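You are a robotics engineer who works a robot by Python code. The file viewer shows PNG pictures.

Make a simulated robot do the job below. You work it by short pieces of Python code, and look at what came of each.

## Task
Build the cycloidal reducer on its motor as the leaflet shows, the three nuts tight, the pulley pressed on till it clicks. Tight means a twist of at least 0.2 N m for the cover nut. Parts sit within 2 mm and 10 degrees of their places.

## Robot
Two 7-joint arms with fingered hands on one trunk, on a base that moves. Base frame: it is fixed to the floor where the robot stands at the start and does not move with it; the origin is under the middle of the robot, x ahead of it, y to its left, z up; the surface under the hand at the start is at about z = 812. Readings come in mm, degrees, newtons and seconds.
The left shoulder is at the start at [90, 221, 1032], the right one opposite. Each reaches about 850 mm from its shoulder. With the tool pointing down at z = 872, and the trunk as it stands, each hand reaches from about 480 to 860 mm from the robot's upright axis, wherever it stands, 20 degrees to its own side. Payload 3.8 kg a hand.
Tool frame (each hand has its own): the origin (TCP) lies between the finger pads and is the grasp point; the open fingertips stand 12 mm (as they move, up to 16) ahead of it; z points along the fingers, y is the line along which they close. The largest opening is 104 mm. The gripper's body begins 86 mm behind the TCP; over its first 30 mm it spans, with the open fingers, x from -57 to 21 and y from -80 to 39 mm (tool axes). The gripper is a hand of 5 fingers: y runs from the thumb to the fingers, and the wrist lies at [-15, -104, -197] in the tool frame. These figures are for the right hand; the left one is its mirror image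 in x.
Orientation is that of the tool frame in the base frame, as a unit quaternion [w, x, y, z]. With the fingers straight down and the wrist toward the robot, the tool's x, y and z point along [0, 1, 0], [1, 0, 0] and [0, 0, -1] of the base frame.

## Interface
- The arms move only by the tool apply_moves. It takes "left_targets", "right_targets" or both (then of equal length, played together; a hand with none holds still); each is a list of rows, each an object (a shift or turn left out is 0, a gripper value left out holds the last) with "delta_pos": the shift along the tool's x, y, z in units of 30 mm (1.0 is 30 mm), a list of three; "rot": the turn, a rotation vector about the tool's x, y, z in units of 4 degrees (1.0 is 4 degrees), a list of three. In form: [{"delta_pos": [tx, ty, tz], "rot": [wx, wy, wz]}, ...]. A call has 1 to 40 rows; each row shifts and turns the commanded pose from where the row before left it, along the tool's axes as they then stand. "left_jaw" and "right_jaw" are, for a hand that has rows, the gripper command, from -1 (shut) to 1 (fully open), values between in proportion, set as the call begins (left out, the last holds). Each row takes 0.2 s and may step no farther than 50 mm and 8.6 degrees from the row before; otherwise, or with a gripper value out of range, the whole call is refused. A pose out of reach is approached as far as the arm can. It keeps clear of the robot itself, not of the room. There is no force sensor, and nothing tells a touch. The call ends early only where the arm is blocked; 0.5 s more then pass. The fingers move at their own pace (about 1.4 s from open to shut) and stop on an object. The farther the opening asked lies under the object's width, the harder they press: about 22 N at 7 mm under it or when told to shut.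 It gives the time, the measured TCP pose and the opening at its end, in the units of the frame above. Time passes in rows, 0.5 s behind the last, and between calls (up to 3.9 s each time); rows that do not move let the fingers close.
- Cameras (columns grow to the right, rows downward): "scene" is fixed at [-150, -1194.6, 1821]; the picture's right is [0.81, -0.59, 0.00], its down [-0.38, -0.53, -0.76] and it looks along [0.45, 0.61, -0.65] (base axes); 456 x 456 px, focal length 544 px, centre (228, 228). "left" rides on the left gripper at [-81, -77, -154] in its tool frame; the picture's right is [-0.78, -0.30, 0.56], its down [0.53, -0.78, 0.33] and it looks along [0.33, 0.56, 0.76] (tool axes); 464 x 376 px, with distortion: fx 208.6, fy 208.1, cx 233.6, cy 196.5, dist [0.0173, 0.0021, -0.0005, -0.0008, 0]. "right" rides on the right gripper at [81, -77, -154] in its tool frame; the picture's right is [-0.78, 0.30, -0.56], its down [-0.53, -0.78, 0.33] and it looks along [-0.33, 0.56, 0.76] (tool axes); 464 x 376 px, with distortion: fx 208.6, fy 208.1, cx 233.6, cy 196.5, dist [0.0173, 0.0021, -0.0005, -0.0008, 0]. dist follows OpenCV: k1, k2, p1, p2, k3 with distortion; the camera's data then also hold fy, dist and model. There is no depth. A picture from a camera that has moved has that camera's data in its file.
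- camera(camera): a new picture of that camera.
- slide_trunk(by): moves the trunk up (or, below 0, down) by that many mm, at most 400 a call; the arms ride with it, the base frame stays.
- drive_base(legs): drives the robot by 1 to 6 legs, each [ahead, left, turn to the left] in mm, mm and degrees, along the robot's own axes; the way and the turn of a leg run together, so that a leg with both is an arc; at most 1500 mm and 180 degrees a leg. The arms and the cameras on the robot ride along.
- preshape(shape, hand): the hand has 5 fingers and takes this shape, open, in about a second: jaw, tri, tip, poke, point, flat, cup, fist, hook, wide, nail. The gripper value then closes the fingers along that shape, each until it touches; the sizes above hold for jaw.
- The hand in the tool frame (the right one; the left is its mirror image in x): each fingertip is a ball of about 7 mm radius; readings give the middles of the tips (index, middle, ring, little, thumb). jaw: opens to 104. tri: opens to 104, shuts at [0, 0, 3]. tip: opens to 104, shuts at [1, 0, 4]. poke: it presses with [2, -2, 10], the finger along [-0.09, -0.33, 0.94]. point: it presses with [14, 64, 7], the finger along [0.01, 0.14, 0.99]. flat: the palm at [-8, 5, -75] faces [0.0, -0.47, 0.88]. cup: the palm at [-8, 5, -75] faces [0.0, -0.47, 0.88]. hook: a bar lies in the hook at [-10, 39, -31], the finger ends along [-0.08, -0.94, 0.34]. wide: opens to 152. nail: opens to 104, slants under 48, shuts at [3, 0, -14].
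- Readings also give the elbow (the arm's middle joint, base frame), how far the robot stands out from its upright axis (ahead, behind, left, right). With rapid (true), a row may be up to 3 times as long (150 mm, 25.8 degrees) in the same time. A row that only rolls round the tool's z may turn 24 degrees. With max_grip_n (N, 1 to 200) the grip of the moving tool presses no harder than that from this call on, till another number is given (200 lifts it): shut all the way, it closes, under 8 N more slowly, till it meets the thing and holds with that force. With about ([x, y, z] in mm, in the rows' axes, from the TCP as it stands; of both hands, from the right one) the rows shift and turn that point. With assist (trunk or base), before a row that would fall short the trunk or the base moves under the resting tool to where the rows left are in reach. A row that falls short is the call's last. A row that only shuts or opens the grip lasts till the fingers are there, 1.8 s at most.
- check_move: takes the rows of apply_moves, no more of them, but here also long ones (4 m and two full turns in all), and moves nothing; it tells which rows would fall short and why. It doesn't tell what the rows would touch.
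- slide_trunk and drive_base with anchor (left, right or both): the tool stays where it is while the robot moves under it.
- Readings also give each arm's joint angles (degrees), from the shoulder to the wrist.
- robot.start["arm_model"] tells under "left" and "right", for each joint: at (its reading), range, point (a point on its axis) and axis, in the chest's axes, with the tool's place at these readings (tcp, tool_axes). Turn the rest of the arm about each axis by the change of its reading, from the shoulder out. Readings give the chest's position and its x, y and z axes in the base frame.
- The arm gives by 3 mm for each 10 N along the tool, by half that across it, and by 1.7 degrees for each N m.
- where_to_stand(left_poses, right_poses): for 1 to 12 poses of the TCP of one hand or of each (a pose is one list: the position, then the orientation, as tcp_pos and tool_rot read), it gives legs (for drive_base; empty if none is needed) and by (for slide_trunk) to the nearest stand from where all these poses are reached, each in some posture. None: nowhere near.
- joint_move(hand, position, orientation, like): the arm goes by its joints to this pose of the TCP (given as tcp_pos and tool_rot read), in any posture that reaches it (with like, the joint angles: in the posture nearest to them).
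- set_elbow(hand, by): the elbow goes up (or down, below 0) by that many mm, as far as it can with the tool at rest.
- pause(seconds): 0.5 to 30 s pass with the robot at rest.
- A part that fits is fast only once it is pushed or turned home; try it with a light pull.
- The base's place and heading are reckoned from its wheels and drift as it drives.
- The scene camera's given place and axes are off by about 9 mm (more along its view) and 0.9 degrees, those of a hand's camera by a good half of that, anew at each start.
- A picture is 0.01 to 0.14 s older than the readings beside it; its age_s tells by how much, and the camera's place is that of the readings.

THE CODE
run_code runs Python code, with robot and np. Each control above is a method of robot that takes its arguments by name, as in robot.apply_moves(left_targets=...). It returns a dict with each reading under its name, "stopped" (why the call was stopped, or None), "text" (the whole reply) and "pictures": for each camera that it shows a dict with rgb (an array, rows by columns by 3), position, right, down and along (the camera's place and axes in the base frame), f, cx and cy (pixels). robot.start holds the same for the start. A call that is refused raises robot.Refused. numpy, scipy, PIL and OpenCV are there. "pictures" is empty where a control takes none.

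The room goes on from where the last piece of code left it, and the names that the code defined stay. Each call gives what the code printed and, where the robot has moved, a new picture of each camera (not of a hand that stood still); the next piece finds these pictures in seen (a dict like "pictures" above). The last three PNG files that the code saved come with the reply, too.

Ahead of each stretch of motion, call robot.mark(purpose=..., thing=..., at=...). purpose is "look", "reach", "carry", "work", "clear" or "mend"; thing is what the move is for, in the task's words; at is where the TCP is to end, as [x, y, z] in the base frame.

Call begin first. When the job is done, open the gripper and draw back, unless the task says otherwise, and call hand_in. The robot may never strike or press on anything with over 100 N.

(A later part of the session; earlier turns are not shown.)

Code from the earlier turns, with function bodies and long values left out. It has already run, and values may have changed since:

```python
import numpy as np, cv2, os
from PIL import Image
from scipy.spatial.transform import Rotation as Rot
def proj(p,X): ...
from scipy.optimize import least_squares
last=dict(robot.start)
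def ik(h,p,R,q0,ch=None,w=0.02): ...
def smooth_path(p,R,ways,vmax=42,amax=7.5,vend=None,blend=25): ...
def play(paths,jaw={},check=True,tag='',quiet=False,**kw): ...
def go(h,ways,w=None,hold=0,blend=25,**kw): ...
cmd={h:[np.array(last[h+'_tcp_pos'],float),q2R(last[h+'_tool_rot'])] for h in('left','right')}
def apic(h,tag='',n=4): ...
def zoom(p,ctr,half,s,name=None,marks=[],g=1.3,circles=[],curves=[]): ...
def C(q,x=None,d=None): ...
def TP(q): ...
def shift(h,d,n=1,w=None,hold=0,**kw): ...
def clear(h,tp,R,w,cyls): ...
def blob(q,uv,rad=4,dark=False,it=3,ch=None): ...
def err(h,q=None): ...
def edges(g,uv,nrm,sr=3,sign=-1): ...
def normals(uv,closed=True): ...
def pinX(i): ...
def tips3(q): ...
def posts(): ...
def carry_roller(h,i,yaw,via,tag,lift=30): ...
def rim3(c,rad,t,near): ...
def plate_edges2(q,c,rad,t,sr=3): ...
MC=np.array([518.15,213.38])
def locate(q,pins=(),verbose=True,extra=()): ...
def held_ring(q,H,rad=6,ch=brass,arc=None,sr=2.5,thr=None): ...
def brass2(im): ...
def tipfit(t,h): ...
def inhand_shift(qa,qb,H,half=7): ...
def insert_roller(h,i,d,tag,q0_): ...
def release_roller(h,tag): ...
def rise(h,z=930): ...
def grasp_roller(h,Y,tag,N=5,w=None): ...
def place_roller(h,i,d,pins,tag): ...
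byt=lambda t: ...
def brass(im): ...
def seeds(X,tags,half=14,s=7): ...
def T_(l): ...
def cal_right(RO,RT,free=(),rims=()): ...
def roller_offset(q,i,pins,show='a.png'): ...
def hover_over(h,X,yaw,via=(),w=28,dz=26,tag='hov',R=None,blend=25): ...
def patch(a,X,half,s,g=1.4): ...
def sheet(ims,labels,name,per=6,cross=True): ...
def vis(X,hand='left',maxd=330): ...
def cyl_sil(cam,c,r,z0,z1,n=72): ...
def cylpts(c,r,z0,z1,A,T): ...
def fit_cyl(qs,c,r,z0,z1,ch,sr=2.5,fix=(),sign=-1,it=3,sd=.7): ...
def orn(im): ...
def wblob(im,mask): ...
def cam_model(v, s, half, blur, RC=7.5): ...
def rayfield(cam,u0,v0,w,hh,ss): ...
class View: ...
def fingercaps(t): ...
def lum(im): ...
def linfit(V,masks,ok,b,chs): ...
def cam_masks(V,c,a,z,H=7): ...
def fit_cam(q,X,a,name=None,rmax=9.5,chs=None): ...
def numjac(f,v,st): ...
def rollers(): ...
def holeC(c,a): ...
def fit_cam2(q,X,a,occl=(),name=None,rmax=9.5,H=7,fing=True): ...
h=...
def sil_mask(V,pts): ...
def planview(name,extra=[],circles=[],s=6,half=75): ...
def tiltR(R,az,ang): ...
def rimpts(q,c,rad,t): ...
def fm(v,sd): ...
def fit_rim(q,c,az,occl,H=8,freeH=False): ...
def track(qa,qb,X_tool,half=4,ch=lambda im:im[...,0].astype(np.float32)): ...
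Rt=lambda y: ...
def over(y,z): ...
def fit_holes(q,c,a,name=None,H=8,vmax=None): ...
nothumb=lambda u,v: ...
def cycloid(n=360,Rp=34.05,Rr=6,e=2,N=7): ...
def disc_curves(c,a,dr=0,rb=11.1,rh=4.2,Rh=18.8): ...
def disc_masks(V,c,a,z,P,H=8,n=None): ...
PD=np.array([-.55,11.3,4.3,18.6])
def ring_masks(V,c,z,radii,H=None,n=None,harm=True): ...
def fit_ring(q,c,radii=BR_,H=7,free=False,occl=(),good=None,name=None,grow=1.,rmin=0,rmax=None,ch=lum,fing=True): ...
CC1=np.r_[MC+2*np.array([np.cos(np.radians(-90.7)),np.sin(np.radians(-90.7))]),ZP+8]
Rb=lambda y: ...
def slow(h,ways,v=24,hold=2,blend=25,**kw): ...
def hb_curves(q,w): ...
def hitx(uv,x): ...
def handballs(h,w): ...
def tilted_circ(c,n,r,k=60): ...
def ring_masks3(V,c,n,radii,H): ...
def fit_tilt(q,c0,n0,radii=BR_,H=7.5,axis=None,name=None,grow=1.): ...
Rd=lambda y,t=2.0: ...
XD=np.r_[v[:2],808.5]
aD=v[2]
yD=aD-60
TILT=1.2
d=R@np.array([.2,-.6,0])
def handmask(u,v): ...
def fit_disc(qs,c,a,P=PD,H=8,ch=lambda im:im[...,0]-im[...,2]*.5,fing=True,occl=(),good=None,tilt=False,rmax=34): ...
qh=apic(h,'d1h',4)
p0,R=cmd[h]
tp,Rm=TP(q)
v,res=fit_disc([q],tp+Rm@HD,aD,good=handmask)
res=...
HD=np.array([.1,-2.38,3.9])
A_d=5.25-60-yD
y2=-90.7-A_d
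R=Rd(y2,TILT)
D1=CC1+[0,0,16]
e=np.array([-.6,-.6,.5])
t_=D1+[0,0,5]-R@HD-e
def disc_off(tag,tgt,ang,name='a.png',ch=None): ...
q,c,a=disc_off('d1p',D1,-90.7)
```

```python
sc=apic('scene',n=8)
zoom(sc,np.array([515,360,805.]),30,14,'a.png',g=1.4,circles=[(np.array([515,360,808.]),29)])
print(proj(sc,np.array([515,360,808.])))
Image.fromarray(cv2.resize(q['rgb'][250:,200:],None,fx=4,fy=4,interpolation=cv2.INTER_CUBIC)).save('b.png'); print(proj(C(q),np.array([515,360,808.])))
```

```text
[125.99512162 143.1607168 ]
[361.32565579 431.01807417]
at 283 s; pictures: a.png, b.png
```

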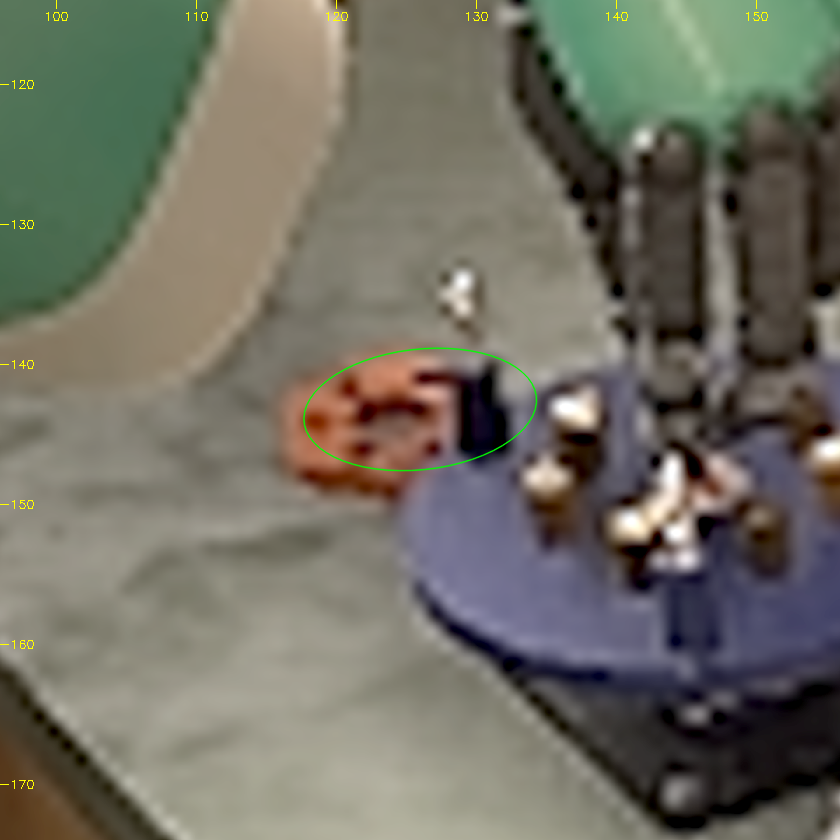

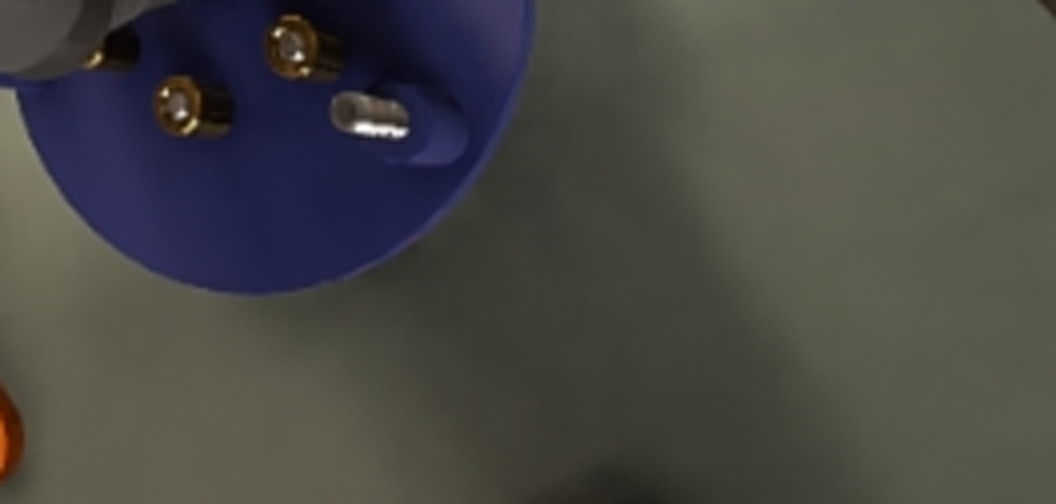

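```python
XD=np.array([507,359.5,808.5]); R=Rd(-62,TILT)
robot.mark(purpose='mend',thing='orange disc',at=[507.,359.,813.])
t_=np.r_[XD[:2],836]-np.array([0,.8,1.])
r=go(h,[(np.r_[cmd[h][0][:2],912],cmd[h][1]),(np.array([520,290,922.]),Rd(-78,TILT)),(np.r_[t_[:2],890],R),(t_,R,25)],w=70,hold=2,blend=20,max_grip_n=10)
q=apic(h,'d2hov',4)
best=min([fit_disc([q],XD,a_) for a_ in(-10,10,30)],key=lambda t:t[1]); v,res=best; print(v,res,err(h))
zoom(q,XD,50,8,'a.png',curves=disc_curves(np.r_[v[:2],808.5],v[2],*PD),marks=tips3(q));
```

```text
left tcp [508.9 359.5 831.8] err [ 1.9  0.8 -3.2] roterr [-0.08 -0.08  0.02] w 69.8 elbow [142.9, 433.6, 1050.8] q [ 120   77 -107   87  129  -70  -70]
[508.87158576 361.95398358 -24.50419457] 9.15463015393373 [ 1.52389657  0.60943408 -3.29107479]
at 285 s; pictures: scene, left, a.png
```

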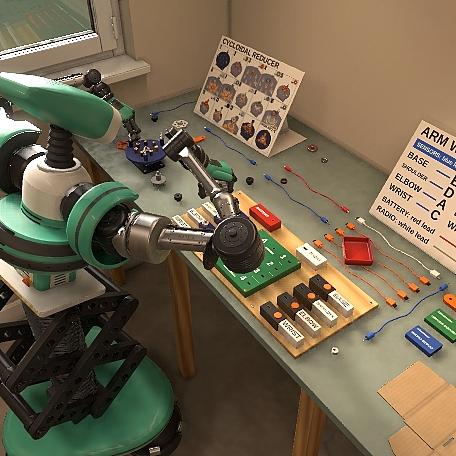

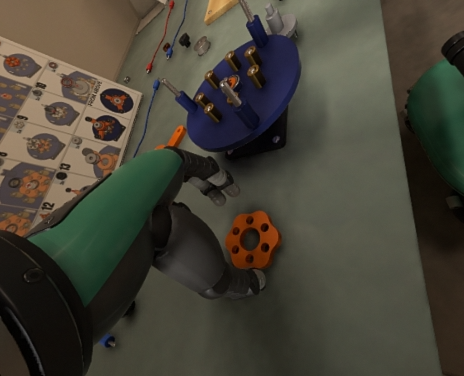

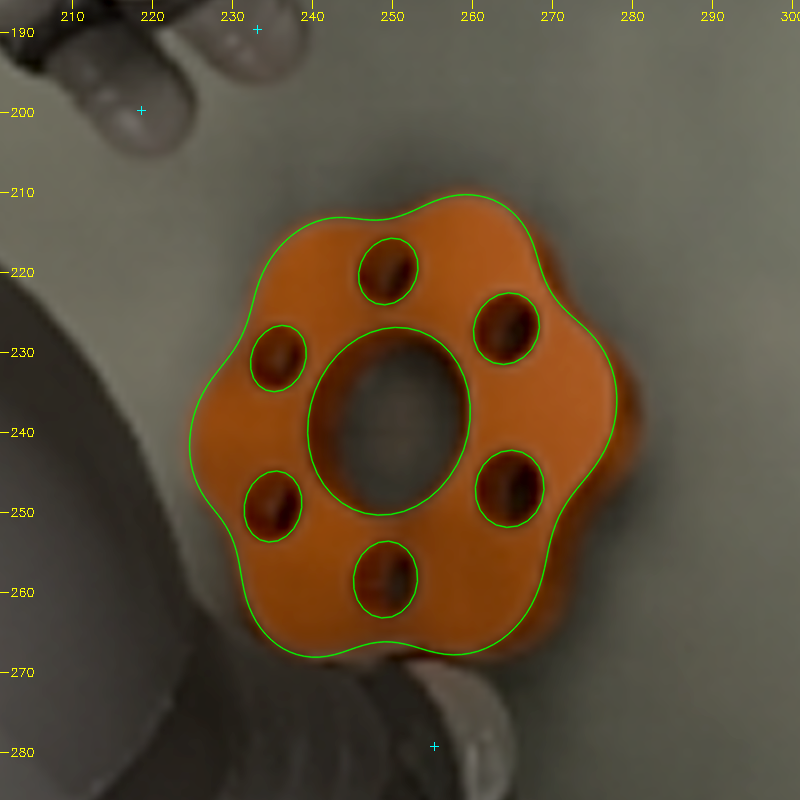

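```python
XD=np.r_[v[:2],808.5]; aD=v[2]; yD=aD-60; TILT=1.6; R=Rd(yD,TILT); e=np.array([.3,-.3,-.5])
tgt=np.r_[(XD-R@np.array([0,-1.2,6]))[:2],817.5]-e
print(ik(h,tgt,R,np.array(last['left_joint angles']))[1:])
go(h,[(np.r_[tgt[:2],831],Rd(yD+5,TILT)),(tgt,R,8)],w=61,hold=1,blend=5)
q=apic(h,'d2g',4); v,res=fit_disc([q],XD,aD,good=handmask); tp,Rm=TP(q); c=np.r_[v[:2],XD[2]]; print(v,res,(Rm.T@(c-tp)).round(2),tp,q['tips'][[0,1,4]].tolist(),[x[2].round(1) for x in tips3(q)])
zoom(q,XD,50,8,'a.png',curves=disc_curves(c,v[2],*PD),marks=tips3(q));
```

```text
(np.float64(0.0064013782035928), array([ 189.23092051,  422.83035792, 1046.08021575]))
left tcp [507.9 360.8 818.4] err [-0.8 -0.4  0.4] roterr [-0.12 -0.04  0.12] w 60.7 elbow [188.7, 420.8, 1051.0] q [ 120   67 -111   75  136  -83  -93]
[508.02924404 363.0578881  -24.31352877] 8.956528631160085 [-0.09 -1.99  9.57] [508.28728632 361.3730244  818.12408121] [[-9.3, 37.5, 4.4], [9.9, 37.6, 3.8], [-0.6, -37.7, 3.3]] [np.float64(814.9), np.float64(815.5), np.float64(813.7)]
at 287 s; pictures: scene, left, a.png
```

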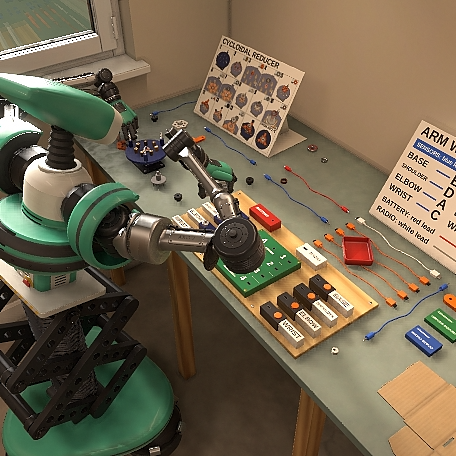

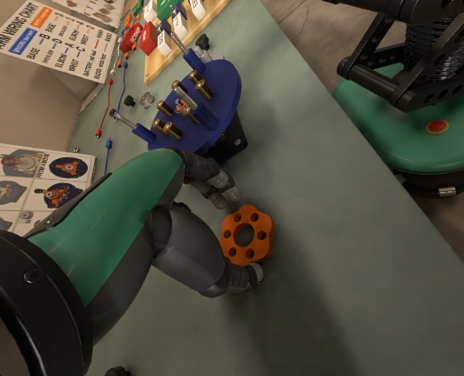

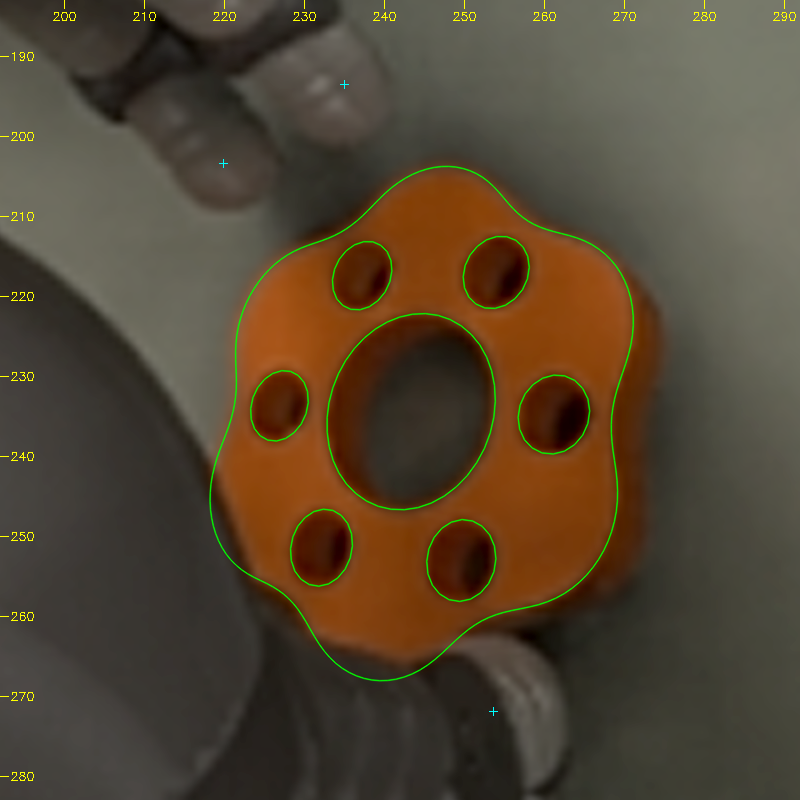

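```python
p0,_=cmd[h]; TILT=1.3; R=Rd(yD,TILT)
play({h:[(p0+[0,0,-3.5],R),(p0+[0,0,-7.2],R)]},check=False)
shift(h,(0,0,0),w=0,hold=6,max_grip_n=1.6)
qh=apic(h,'d2h',4); v,res=fit_disc([qh],c,aD,good=handmask); tp,Rm=TP(qh); c=np.r_[v[:2],XD[2]]; HD=Rm.T@(c-tp); print(v,res,HD.round(2),tp,qh['tips'][[0,1,4]].tolist(),[x[2].round(1) for x in tips3(qh)])
robot.mark(purpose='carry',thing='orange disc',at=[float(MC[0]),float(MC[1]),879.])
p0,R=cmd[h]; play({h:[(p0+[0,0,z],R) for z in(2,5,8,11)]},check=False)
def disc_in_hand(tag,ang,ch=None):
    kw={} if ch is None else dict(ch=ch)
    q=apic(h,tag,4); tp,Rm=TP(q); v2,res=fit_disc([q],tp+Rm@HD,ang,good=handmask,tilt=True,**kw); v1,res=fit_disc([q],tp+Rm@HD,ang,good=handmask,**kw)
    print(tag,'flat',(Rm.T@(np.r_[v1[:2],(tp+Rm@HD)[2]]-tp)).round(2),v1[2].round(2),'free',(Rm.T@(np.r_[v2[:2],v2[5]]-tp)).round(2),np.degrees(v2[3:5]).round(2),round(res,1),'w',q['w'],q['tips'][[0,1,4]].tolist()); return q
q=disc_in_hand('d2u',aD)
sheet([zoom(a_,(240,235),45,7,g=1.7) for a_ in(qh,q)],['     grip','     lifted'],'a.png',per=2,cross=False)
```

```text
left tcp [508.8 360.  813.3] err [ 0.1 -1.2  2.5] roterr [0.02 0.3  0.23] w 61.2 elbow [191.8, 420.3, 1049.8] q [ 119   67 -111   75  136  -83  -93]
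left tcp [509.  360.5 813.3] err [ 0.3 -0.7  2.5] roterr [0.25 0.31 0.23] w 48.2 elbow [191.8, 420.3, 1049.8] q [ 119   67 -111   75  136  -83  -93]
[508.11626    365.37662501 -24.92568543] 10.016230551530263 [-0.61 -4.68  4.31] [509.20103794 360.85795559 812.88913789] [[-8.7, 28.5, 3.9], [8.7, 29.6, 4.2], [-0.1, -37.1, 3.3]] [np.float64(809.6), np.float64(809.2), np.float64(808.9)]
left tcp [507.2 361.1 820.4] err [-1.5 -0.1 -1.4] roterr [0.02 0.29 0.12] w 47.8 elbow [188.9, 420.8, 1050.2] q [ 120   67 -110   75  136  -84  -92]
d2u flat [-0.84 -4.25  4.32] -24.6 free [-1.41 -4.94  2.78] [-0.76  0.52] 10.1 w 47.8 [[-8.7, 28.5, 3.9], [8.7, 29.6, 4.2], [0.3, -36.0, 2.6]]
at 291 s; pictures: scene, left, a.png
```

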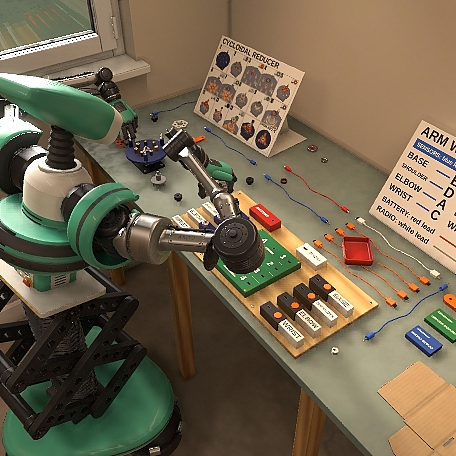

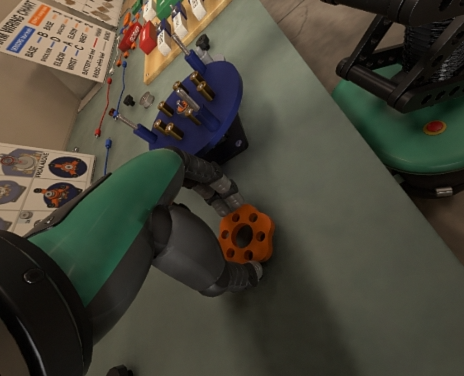

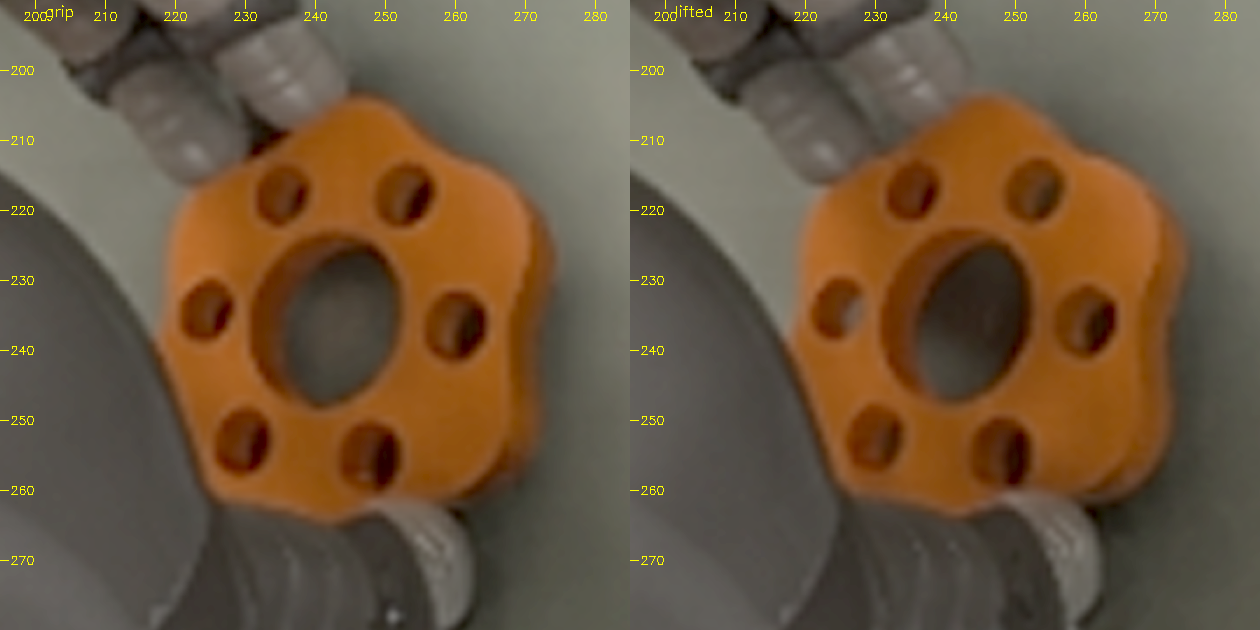

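```python
def gentle_path(p0,R0_,ways,v=6.,acc=2.,av=4.5,blend=15):
    fine=smooth_path(p0,R0_,[(w_[0],w_[1],.5) for w_ in ways],vmax=.5,amax=.5*av/v,blend=blend)
    P_=np.array([p0]+[f[0] for f in fine]); Rs=[R0_]+[f[1] for f in fine]
    ds=np.maximum(np.linalg.norm(np.diff(P_,axis=0),axis=1),[np.degrees(Rot.from_matrix(Rs[i].T@Rs[i+1]).magnitude())*v/av for i in range(len(Rs)-1)])
    S_=np.r_[0,np.cumsum(ds)]; L_=S_[-1]
    for N in range(1,200):
        st=np.minimum(v,np.minimum(np.arange(1,N+1),np.arange(N,0,-1))*acc)
        if st.sum()>=L_: break
    sc_=np.cumsum(st)*L_/st.sum(); out=[]
    for s in sc_:
        u=np.interp(s,S_,np.arange(len(S_))); i=min(int(u),len(S_)-2); f=u-i
        out.append((P_[i]*(1-f)+P_[i+1]*f,Rs[i]@Rot.from_rotvec(f*Rot.from_matrix(Rs[i].T@Rs[i+1]).as_rotvec()).as_matrix()))
    out[-1]=(np.array(ways[-1][0],float),ways[-1][1]); return out
def gentle(h,ways,hold=0,v=6.,acc=2.,av=4.5,blend=15,**kw):
    path=gentle_path(*cmd[h],ways,v,acc,av,blend); path+=[path[-1]]*hold; print('rows',len(path))
    for i in range(0,len(path),40):
        r=play({h:path[i:i+40]},**kw)
        if r is None: return None
    return r
HD=np.array([-.8,-4.3,4.3]); A_d=-24.7-60-yD; y2=-90.7-A_d
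gentle(h,[(np.array([527,348,862.]),Rd((yD+y2)/2,TILT))])
q=disc_in_hand('d2v',aD-3)
```

```text
rows 10
left tcp [528.3 347.8 863.7] err [ 1.3 -0.2  1.7] roterr [0.15 0.26 0.14] w 11.0 elbow [209.6, 413.9, 1065.2] q [ 120   62 -107   71  136  -88  -91]
d2v flat [-3.72 -6.2   4.27] -46.05 free [-15.39 -24.44 -30.69] [ -7.96 -41.34] 32.2 w 11.0 [[-8.5, 8.0, 4.7], [8.9, 11.0, 4.1], [-0.2, -17.9, 3.3]]
at 294 s; pictures: scene, left
```

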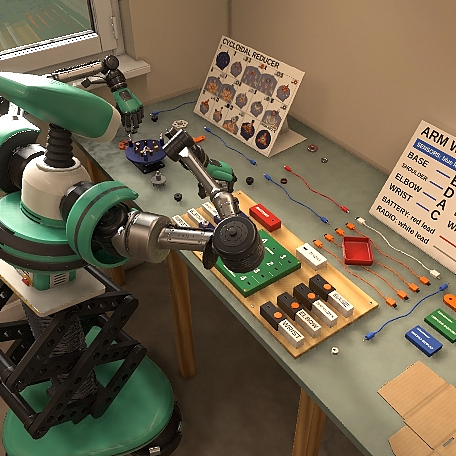

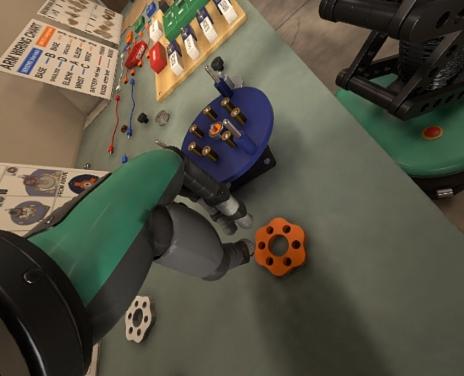

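```python
q=byt('d2v')
best=min([fit_disc([q],np.array([508,364,808.5]),a_) for a_ in(-44,-24,-4)],key=lambda t:t[1]); print(best)
qa=byt('d2u'); t2,R2=TP(qa); print('held at',t2+R2@HD,'angle -24.6')
for tg in('d1h','d1u','d2h','d2u'):
    a_=byt(tg); print(tg,TP(a_)[0].round(2),a_['w'],a_['age_s'])
p_=seen['left']; print(p_['age_s'])
sheet([zoom(byt(t),(228,205),16,18,g=1.9) for t in('d1h','d1u','d2h','d2u')]+[zoom(byt(t),(250,265),16,18,g=1.9) for t in('d1h','d1u','d2h','d2u')],['      '+t for t in('d1h','d1u','d2h','d2u')*2],'a.png',per=4,cross=False)
print(robot.start['text'][:3000])
```

```text
(array([515.13257876, 356.4768167 , -82.52718834]), np.float64(8.655908992040604))
held at [506.73999643 365.25613271 816.12181163] angle -24.6
d1h [514.47 357.89 812.48] 48.3 0.051
d1u [512.67 357.92 825.13] 48.2 0.052
d2h [509.2  360.86 812.89] 48.2 0.027
d2u [507.97 361.16 820.52] 47.8 0.028
0.023
time: 0.0
left_tcp_pos: [426.5, 232.4, 1076.5]
left_tool_rot: [0.0, 0.707, 0.707, 0.0]
left_gripper_width: 103.7
left_shape: jaw
left_fingertips: [[-5.6, 58.4, 2.9], [11.0, 59.5, 3.8], [28.0, 59.8, -0.1], [42.8, 57.1, -18.6], [0.3, -58.4, 1.9]]
left_joint angles: [102.2, 61.7, -34.1, 126.0, 85.1, -115.2, 54.0]
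left_elbow: [245.5, 472.0, 1043.5]
right_tcp_pos: [513.3, -180.6, 1084.8]
right_tool_rot: [-0.001, 0.707, 0.708, -0.001]
right_gripper_width: 103.6
right_shape: jaw
right_fingertips: [[6.2, 58.3, 2.4], [-11.4, 58.7, 4.4], [-27.4, 59.5, 0.2], [-43.5, 57.3, -19.0], [0.0, -59.1, 2.1]]
right_joint angles: [109.2, 46.5, -47.7, 109.7, -107.4, 111.8, -128.7]
right_elbow: [304.7, -419.9, 1063.9]
trunk travel left (down, up): [-125.0, 331.0]
robot x, y, heading: [0.9, -3.1, 0.0]
stands out: [590.0, 316.0, 549.0, 497.0]
chest position: [52.0, 0.2, 1043.3]
chest axes: [[0.9593, 0.0, -0.2825], [0.0, 1.0, 0.0], [0.2825, 0.0, 0.9593]]
at 294 s; pictures: none, as the robot has not moved
```

```python
v=best[0]; XD=np.r_[v[:2],808.5]; yD=v[2]; aD=yD+60; R=Rd(yD,TILT); e=np.array([0,-.5,.3])
robot.mark(purpose='mend',thing='orange disc',at=[float(XD[0]),float(XD[1]),813.])
tgt=np.r_[(XD-R@np.array([0,-1.4,6]))[:2],817.5]-e; p0=cmd[h][0]
play({h:[(p0+(tgt-p0)*np.array([k,k,kz]),R) for k,kz in((.1,0),(.4,.03),(.75,.15),(.95,.4),(1,.7),(1,.92),(1,1),(1,1))]},jaw={h:62},check=False,max_grip_n=10)
q=apic(h,'d3g',4); v,res=fit_disc([q],XD,aD,good=handmask); tp,Rm=TP(q); c=np.r_[v[:2],XD[2]]; print(v,res,(Rm.T@(c-tp)).round(2),tp,q['tips'][[0,1,4]].tolist(),[x[2].round(1) for x in tips3(q)])
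zoom(q,XD,50,8,'a.png',curves=disc_curves(c,v[2],*PD),marks=tips3(q));
```

```text
left tcp [512.6 355.  817.9] err [-2.7 -0.7  0.7] roterr [0.14 0.21 0.09] w 61.7 elbow [188.3, 423.3, 1051.0] q [ 115   67 -107   76  134  -82  -90]
[514.327774   356.53660636 -22.28447501] 10.458244221609917 [ 0.89 -1.42  8.97] [513.63460218 355.20419276 817.49683121] [[-7.8, 36.7, 3.9], [8.3, 38.6, 4.0], [0.1, -39.2, 3.5]] [np.float64(814.4), np.float64(814.3), np.float64(813.2)]
at 296 s; pictures: scene, left, a.png
```

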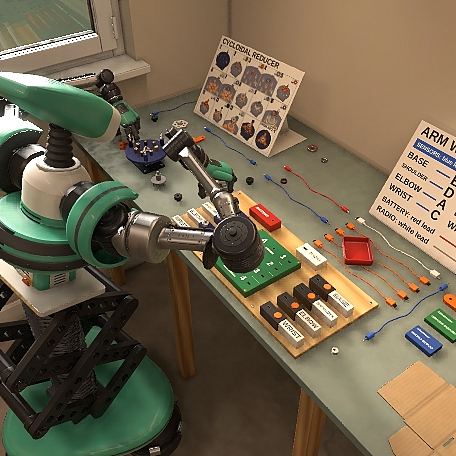

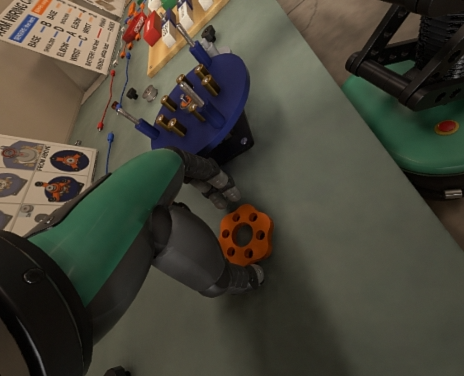

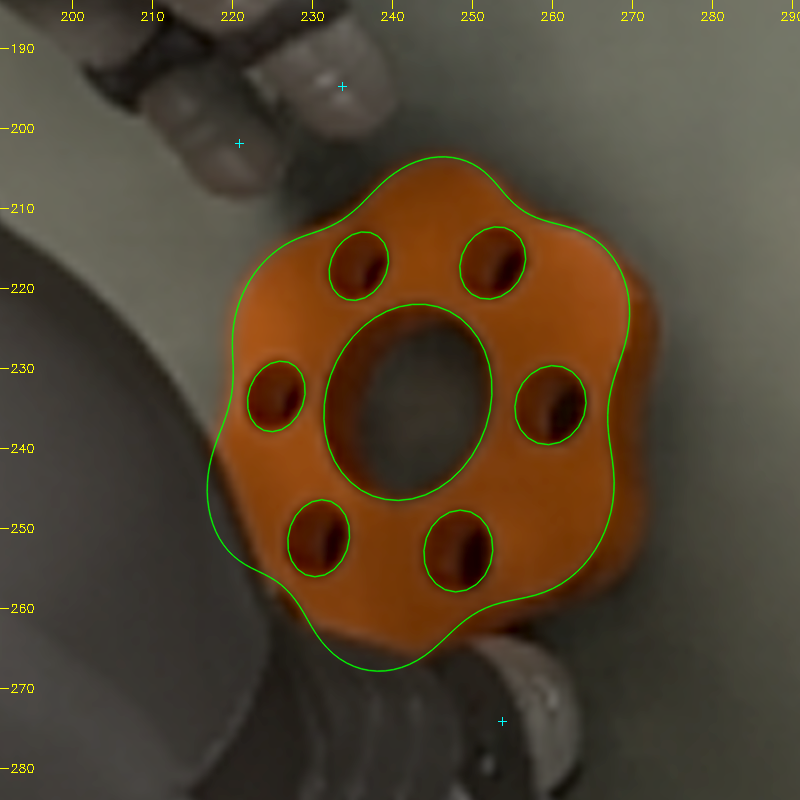

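```python
p0,R=cmd[h]; d=R@np.array([.6,0,0])
play({h:[(p0+d+[0,0,-3.5],R),(p0+d+[0,0,-6.8],R)]},check=False)
shift(h,(0,0,0),w=0,hold=4,max_grip_n=5)
qh=apic(h,'d3h',4); v,res=fit_disc([qh],c,aD,good=handmask); tp,Rm=TP(qh); c=np.r_[v[:2],XD[2]]; HD=Rm.T@(c-tp); print(v,res,HD.round(2),tp,qh['tips'][[0,1,4]].tolist(),[x[2].round(1) for x in tips3(qh)])
robot.mark(purpose='carry',thing='orange disc',at=[float(MC[0]),float(MC[1]),879.])
def holes_uv(q,ang):
    tp,Rm=TP(q); c=tp+Rm@HD
    return np.array([blob(q,proj(C(q),c+18.6*np.array([np.cos(np.radians(ang+60*k)),np.sin(np.radians(ang+60*k)),0])),5,dark=True) for k in range(6)])
u0=holes_uv(qh,aD-60)
p0,R=cmd[h]; play({h:[(p0+[0,0,z],R) for z in(2,5,9,13)]},check=False)
q1=disc_in_hand('d3u',aD); print((holes_uv(q1,aD-60)-u0).round(2).tolist())
if q1['w']>40:
    p0,R=cmd[h]; play({h:[(p0+np.array([.35,-.25,1])*z,R) for z in(3,8,13,16)]},check=False)
    q2=disc_in_hand('d3v',aD); print((holes_uv(q2,aD-60)-u0).round(2).tolist())
    sheet([zoom(a_,(240,235),45,5,g=1.7) for a_ in(qh,q1,q2)],['     grip','     lifted','     more'],'a.png',per=3,cross=False)
```

```text
left tcp [513.7 354.4 812. ] err [-2.2 -1.4  1.6] roterr [0.37 0.22 0.09] w 62.6 elbow [192.6, 420.0, 1049.2] q [ 115   66 -106   75  134  -81  -91]
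left tcp [513.6 354.9 812.2] err [-2.3 -0.9  1.8] roterr [0.47 0.35 0.09] w 47.6 elbow [192.6, 420.0, 1049.2] q [ 115   66 -107   75  134  -81  -90]
[512.69032034 361.04162061 -22.13197469] 11.247069937193565 [-0.89 -6.07  3.64] [514.38421065 355.19631355 812.22317328] [[-8.9, 26.0, 4.4], [9.1, 26.6, 3.4], [0.0, -36.3, 2.7]] [np.float64(808.2), np.float64(809.2), np.float64(809.0)]
left tcp [516.2 355.5 823.8] err [ 0.3 -0.3  0.4] roterr [0.02 0.2  0.09] w 46.6 elbow [191.3, 420.0, 1050.1] q [ 115   67 -106   75  134  -82  -90]
d3u flat [-1.21 -5.81  3.65] -21.53 free [-1.58 -6.22  2.41] [-1.19  1.47] 12.0 w 46.6 [[-9.2, 27.1, 3.8], [9.1, 26.6, 3.4], [0.0, -36.3, 2.7]]
[[0.02, -0.06], [-0.05, -0.6], [0.14, -0.52], [-0.14, -0.74], [-0.07, -0.84], [-0.51, -0.82]]
left tcp [520.3 351.  840.1] err [-1.2 -0.8  0.7] roterr [0.02 0.2  0.09] w 46.6 elbow [198.9, 418.8, 1059.6] q [ 119   66 -108   75  135  -83  -89]
d3v flat [-1.25 -5.92  3.64] -21.53 free [-1.21 -5.86  3.3 ] [-1.68  2.06] 12.8 w 46.6 [[-9.2, 27.1, 3.8], [9.1, 26.6, 3.4], [0.0, -36.3, 2.7]]
[[-0.89, -0.65], [-0.16, -0.61], [-1.03, -0.65], [-1.04, -0.8], [-0.46, -0.78], [-1.19, -1.05]]
at 301 s; pictures: scene, left, a.png
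```

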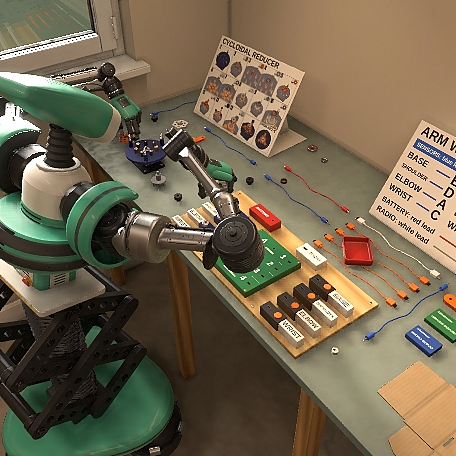

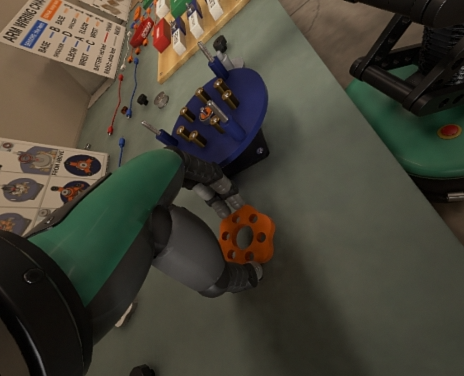

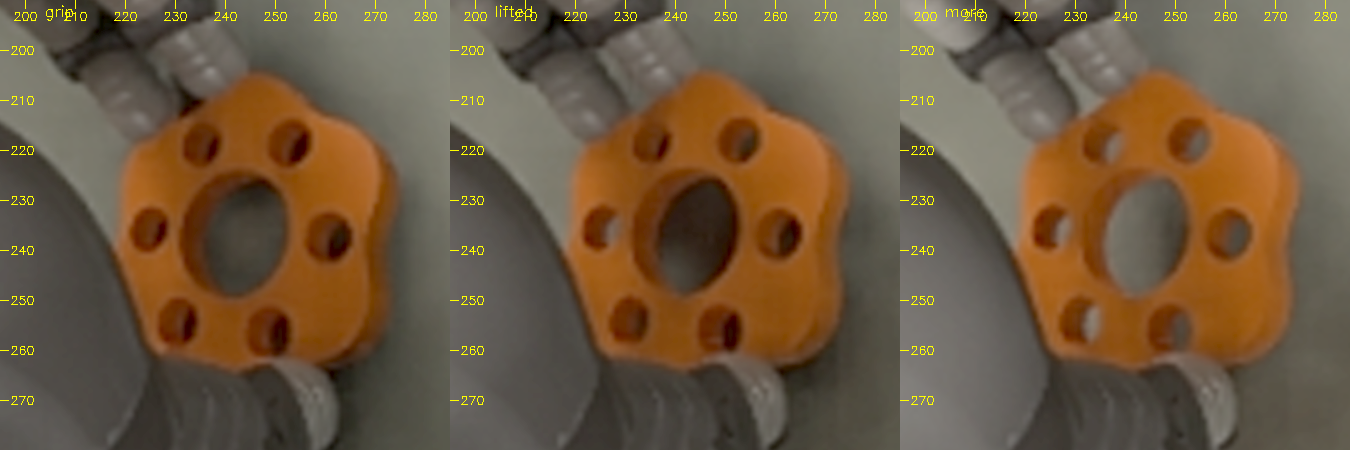

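```python
def outline_shift(qa,qb,ang,ch=orn):
    tp,Rm=TP(qa); cu=disc_curves(tp+Rm@HD,ang,*PD); out=[]
    X=cu[0][:-1]; uv=proj(C(qa),X); n=normals(uv); T_=(X-tp)@Rm
    ea,sa=edges(ch(qa['rgb']),uv,n,2.5); eb,sb=edges(ch(qb['rgb']),uv,n,2.5); d=np.sum((eb-ea)*n,1); A=np.degrees(np.arctan2(T_[:,1]-HD[1],T_[:,0]-HD[0]))%360
    return [(a0,round(float(np.median(d[(A>a0)&(A<a0+30)])),2)) for a0 in range(0,360,30)]
print(outline_shift(qh,q1,aD)); print(outline_shift(q1,q2,aD))
def brightedge(q):
    return zoom(q,(258,252),18,14,g=1.7)
sheet([brightedge(a_) for a_ in(qh,q1,q2)],['     grip','     lifted','     more'],'a.png',per=3,cross=False)
```

```text
[(0, 0.0), (30, -0.3), (60, -0.32), (90, 0.31), (120, -0.09), (150, 0.62), (180, 0.5), (210, 0.5), (240, 0.0), (270, 0.5), (300, 0.41), (330, 0.13)]
[(0, 0.0), (30, -0.09), (60, -0.13), (90, -0.05), (120, -0.26), (150, -0.31), (180, 0.0), (210, 0.0), (240, 0.0), (270, 0.0), (300, -0.38), (330, 0.0)]
at 301 s; pictures: a.png
```

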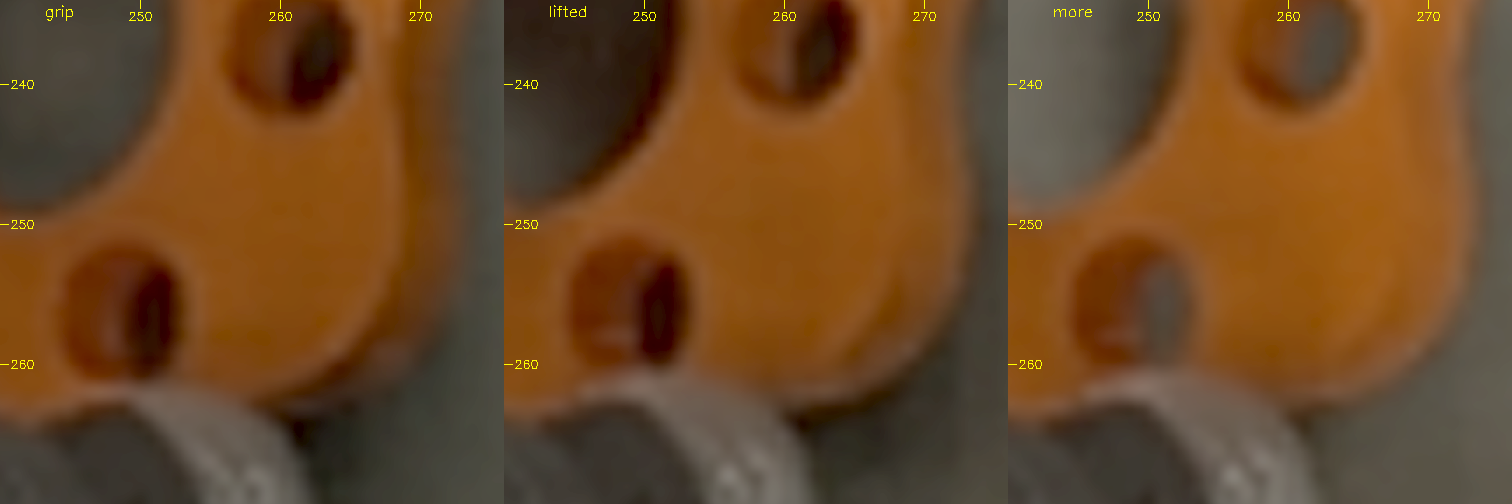

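```python
HD=np.array([-1.2,-5.85,3.65]); A_d=-21.55-60-yD; y2=-90.7-A_d
gentle(h,[(np.array([541,331,888.]),Rd(y2,TILT))],v=8,acc=3)
q3=disc_in_hand('d3w',-90.7+60)
zoom(q3,(240,235),45,8,'a.png',g=1.7);
```

```text
rows 9
left tcp [540.1 331.8 886.4] err [-0.9  0.8 -1.6] roterr [ 0.04  0.21 -0.04] w 46.6 elbow [230.0, 399.7, 1074.5] q [ 120   57 -104   67  136  -93  -92]
d3w flat [-1.   -6.16  3.64] -31.0 free [-1.13 -6.39  1.77] [-4.93  2.1 ] 27.5 w 46.6 [[-9.2, 27.1, 3.8], [9.1, 26.6, 3.4], [0.0, -36.3, 2.7]]
at 303 s; pictures: scene, left, a.png
```

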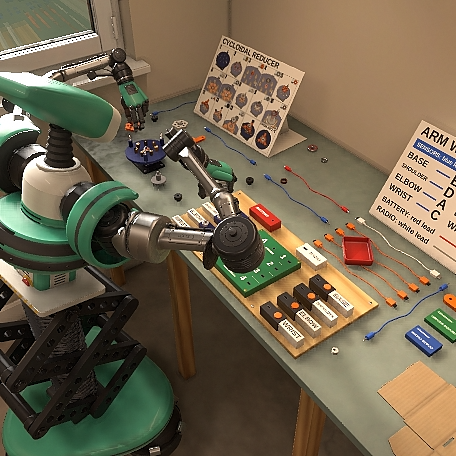

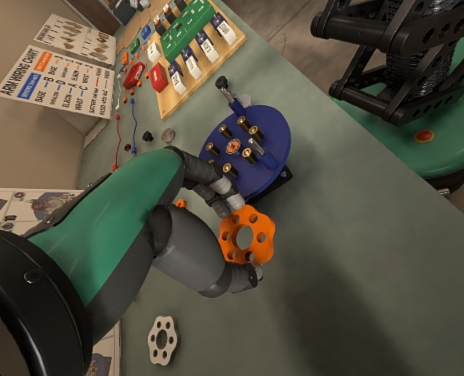

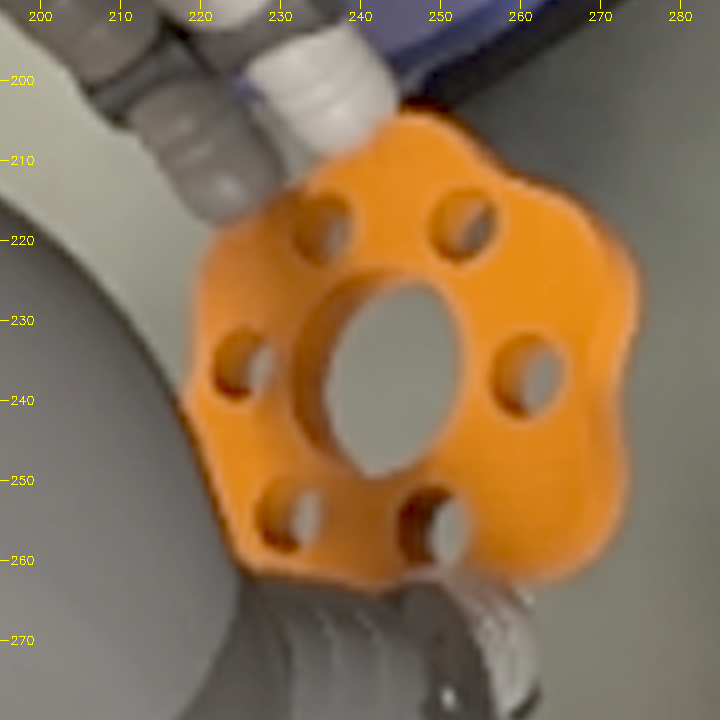

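```python
chO=lambda im:300*(im[...,0]-im[...,1])/(im[...,0]+im[...,1]+40)
R=Rd(y2,TILT); e=np.array([-.9,0,-.3]); t_=D1+[0,0,5.5]-R@HD-e
gentle(h,[(np.r_[t_[:2],888.5],R)],v=10,acc=3,hold=1)
q,c,a=disc_off('d3p',D1,-90.7)
tp,Rm=TP(q)
for ch_ in(chO,lambda im:im[...,0]-im[...,2]):
    v,res=fit_disc([q],c,a,good=handmask,ch=ch_); print(v.round(2),res,(np.r_[v[:2],c[2]]-D1).round(2))
```

```text
rows 17
left tcp [518.2 204.3 886.6] err [-1.9 -1.3 -1.9] roterr [ 0.04  0.21 -0.04] w 46.6 elbow [222.3, 405.6, 1076.5] q [ 124   59 -105   92  135  -78  -74]
locate [ 0.63  0.03  0.01  0.08  0.05 -0.  ] rim pts 85 med 0.15 pins []
angle -90.76 res 29.9 in tool [-1.02 -5.98  3.65] off [-0.13 -0.54  5.98] [[-9.2, 27.1, 3.8], [9.1, 26.6, 3.4], [0.0, -36.3, 2.7]]
[517.67 209.98 -90.04] 19.77848257979697 [-0.46 -1.4   5.98]
[517.93 210.97 -90.69] 28.582724173045186 [-0.2  -0.41  5.98]
at 307 s; pictures: scene, left, a.png
```

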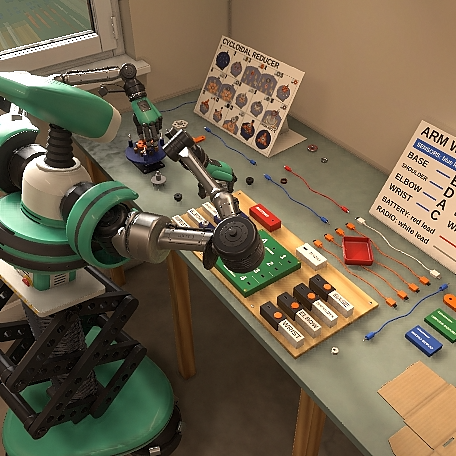

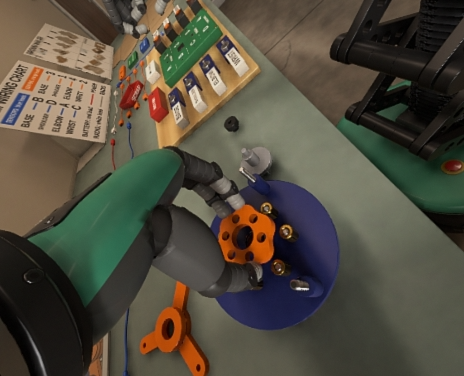

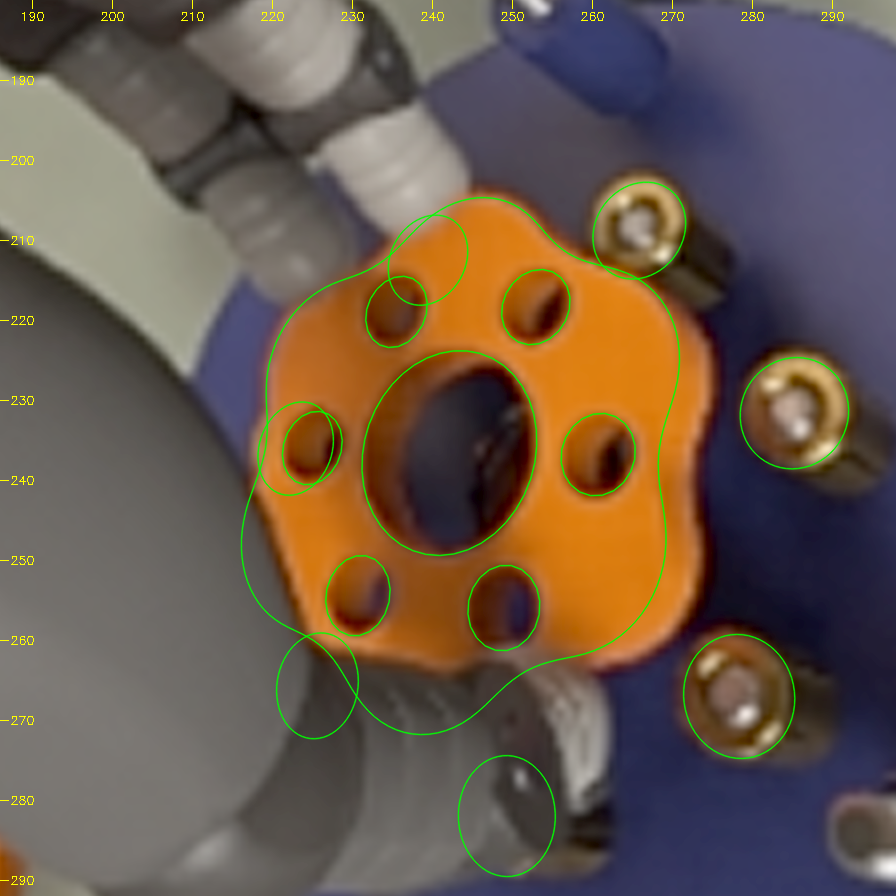

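```python
HD=np.array([-1.1,-5.92,3.65]); off=tp+Rm@HD-D1
shift(h,(-off[0],-off[1],1.2-off[2]),n=2,hold=1)
q,c,a=disc_off('d3p2',D1,-90.7); tp,Rm=TP(q); off=tp+Rm@HD-D1; print(off.round(2))
```

```text
left tcp [519.5 206.6 883.9] err [-0.8  0.4  0.2] roterr [ 0.04  0.21 -0.04] w 46.6 elbow [222.7, 406.1, 1076.5] q [ 123   59 -105   92  135  -78  -75]
locate [ 0.23  0.06 -0.74  0.14  0.06 -0.  ] rim pts 86 med 0.17 pins []
angle -90.82 res 30.9 in tool [-0.99 -6.    3.65] off [0.94 0.45 1.68] [[-9.2, 27.1, 3.8], [9.1, 26.6, 3.4], [0.0, -36.3, 2.7]]
[0.83 0.37 1.68]
at 308 s; pictures: scene, left, a.png
```

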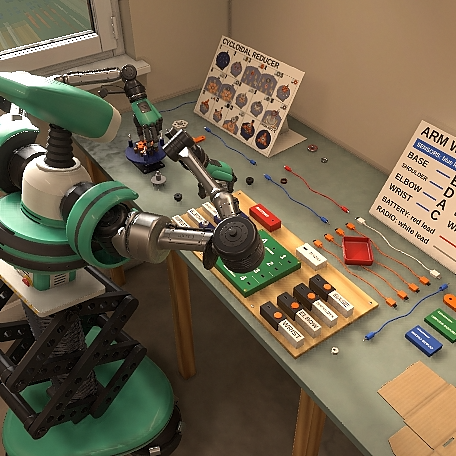

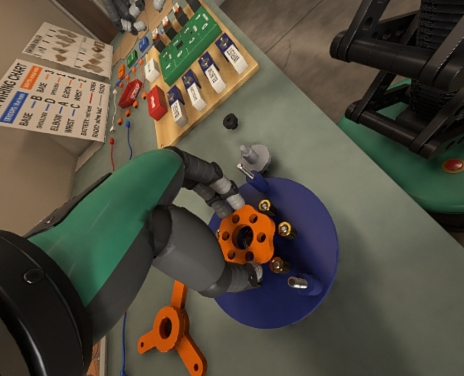

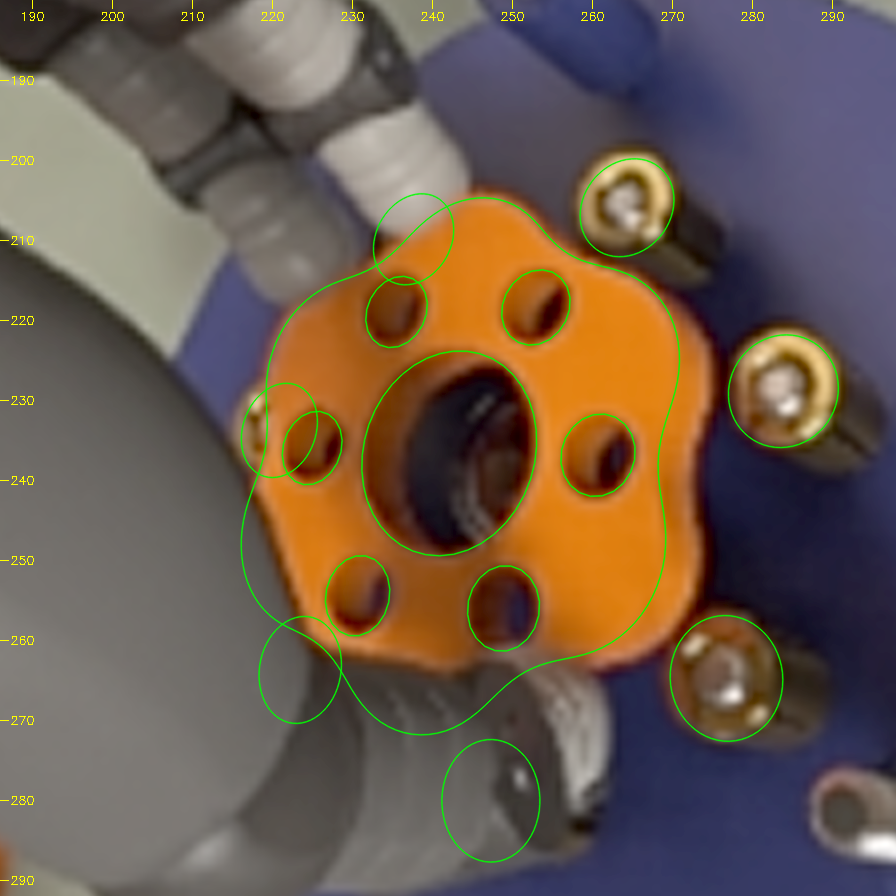

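```python
p0,R=cmd[h]; p1=p0+[-.7,-.35,0]
play({h:[(p1-[0,0,1],R),(p1-[0,0,2.8],R),(p1-[0,0,4.8],R)]},check=False)
q,c,a=disc_off('d3in',D1,-90.7); tp,Rm=TP(q); off=tp+Rm@HD-D1; print(off.round(2))
```

```text
left tcp [519.  205.2 880.5] err [-0.6 -0.6  1.6] roterr [-0.19  0.1   0.07] w 46.3 elbow [219.4, 405.2, 1075.2] q [ 123   60 -105   92  135  -77  -75]
locate [-0.34  0.08  0.39  0.12  0.06  0.  ] rim pts 85 med 0.18 pins []
angle -90.45 res 31.0 in tool [-1.02 -6.52  3.63] off [-0.25 -0.1  -0.15] [[-9.4, 26.0, 4.4], [8.7, 26.3, 3.9], [0.0, -36.3, 2.7]]
[-0.35 -0.7  -0.15]
at 308 s; pictures: scene, a.png
```

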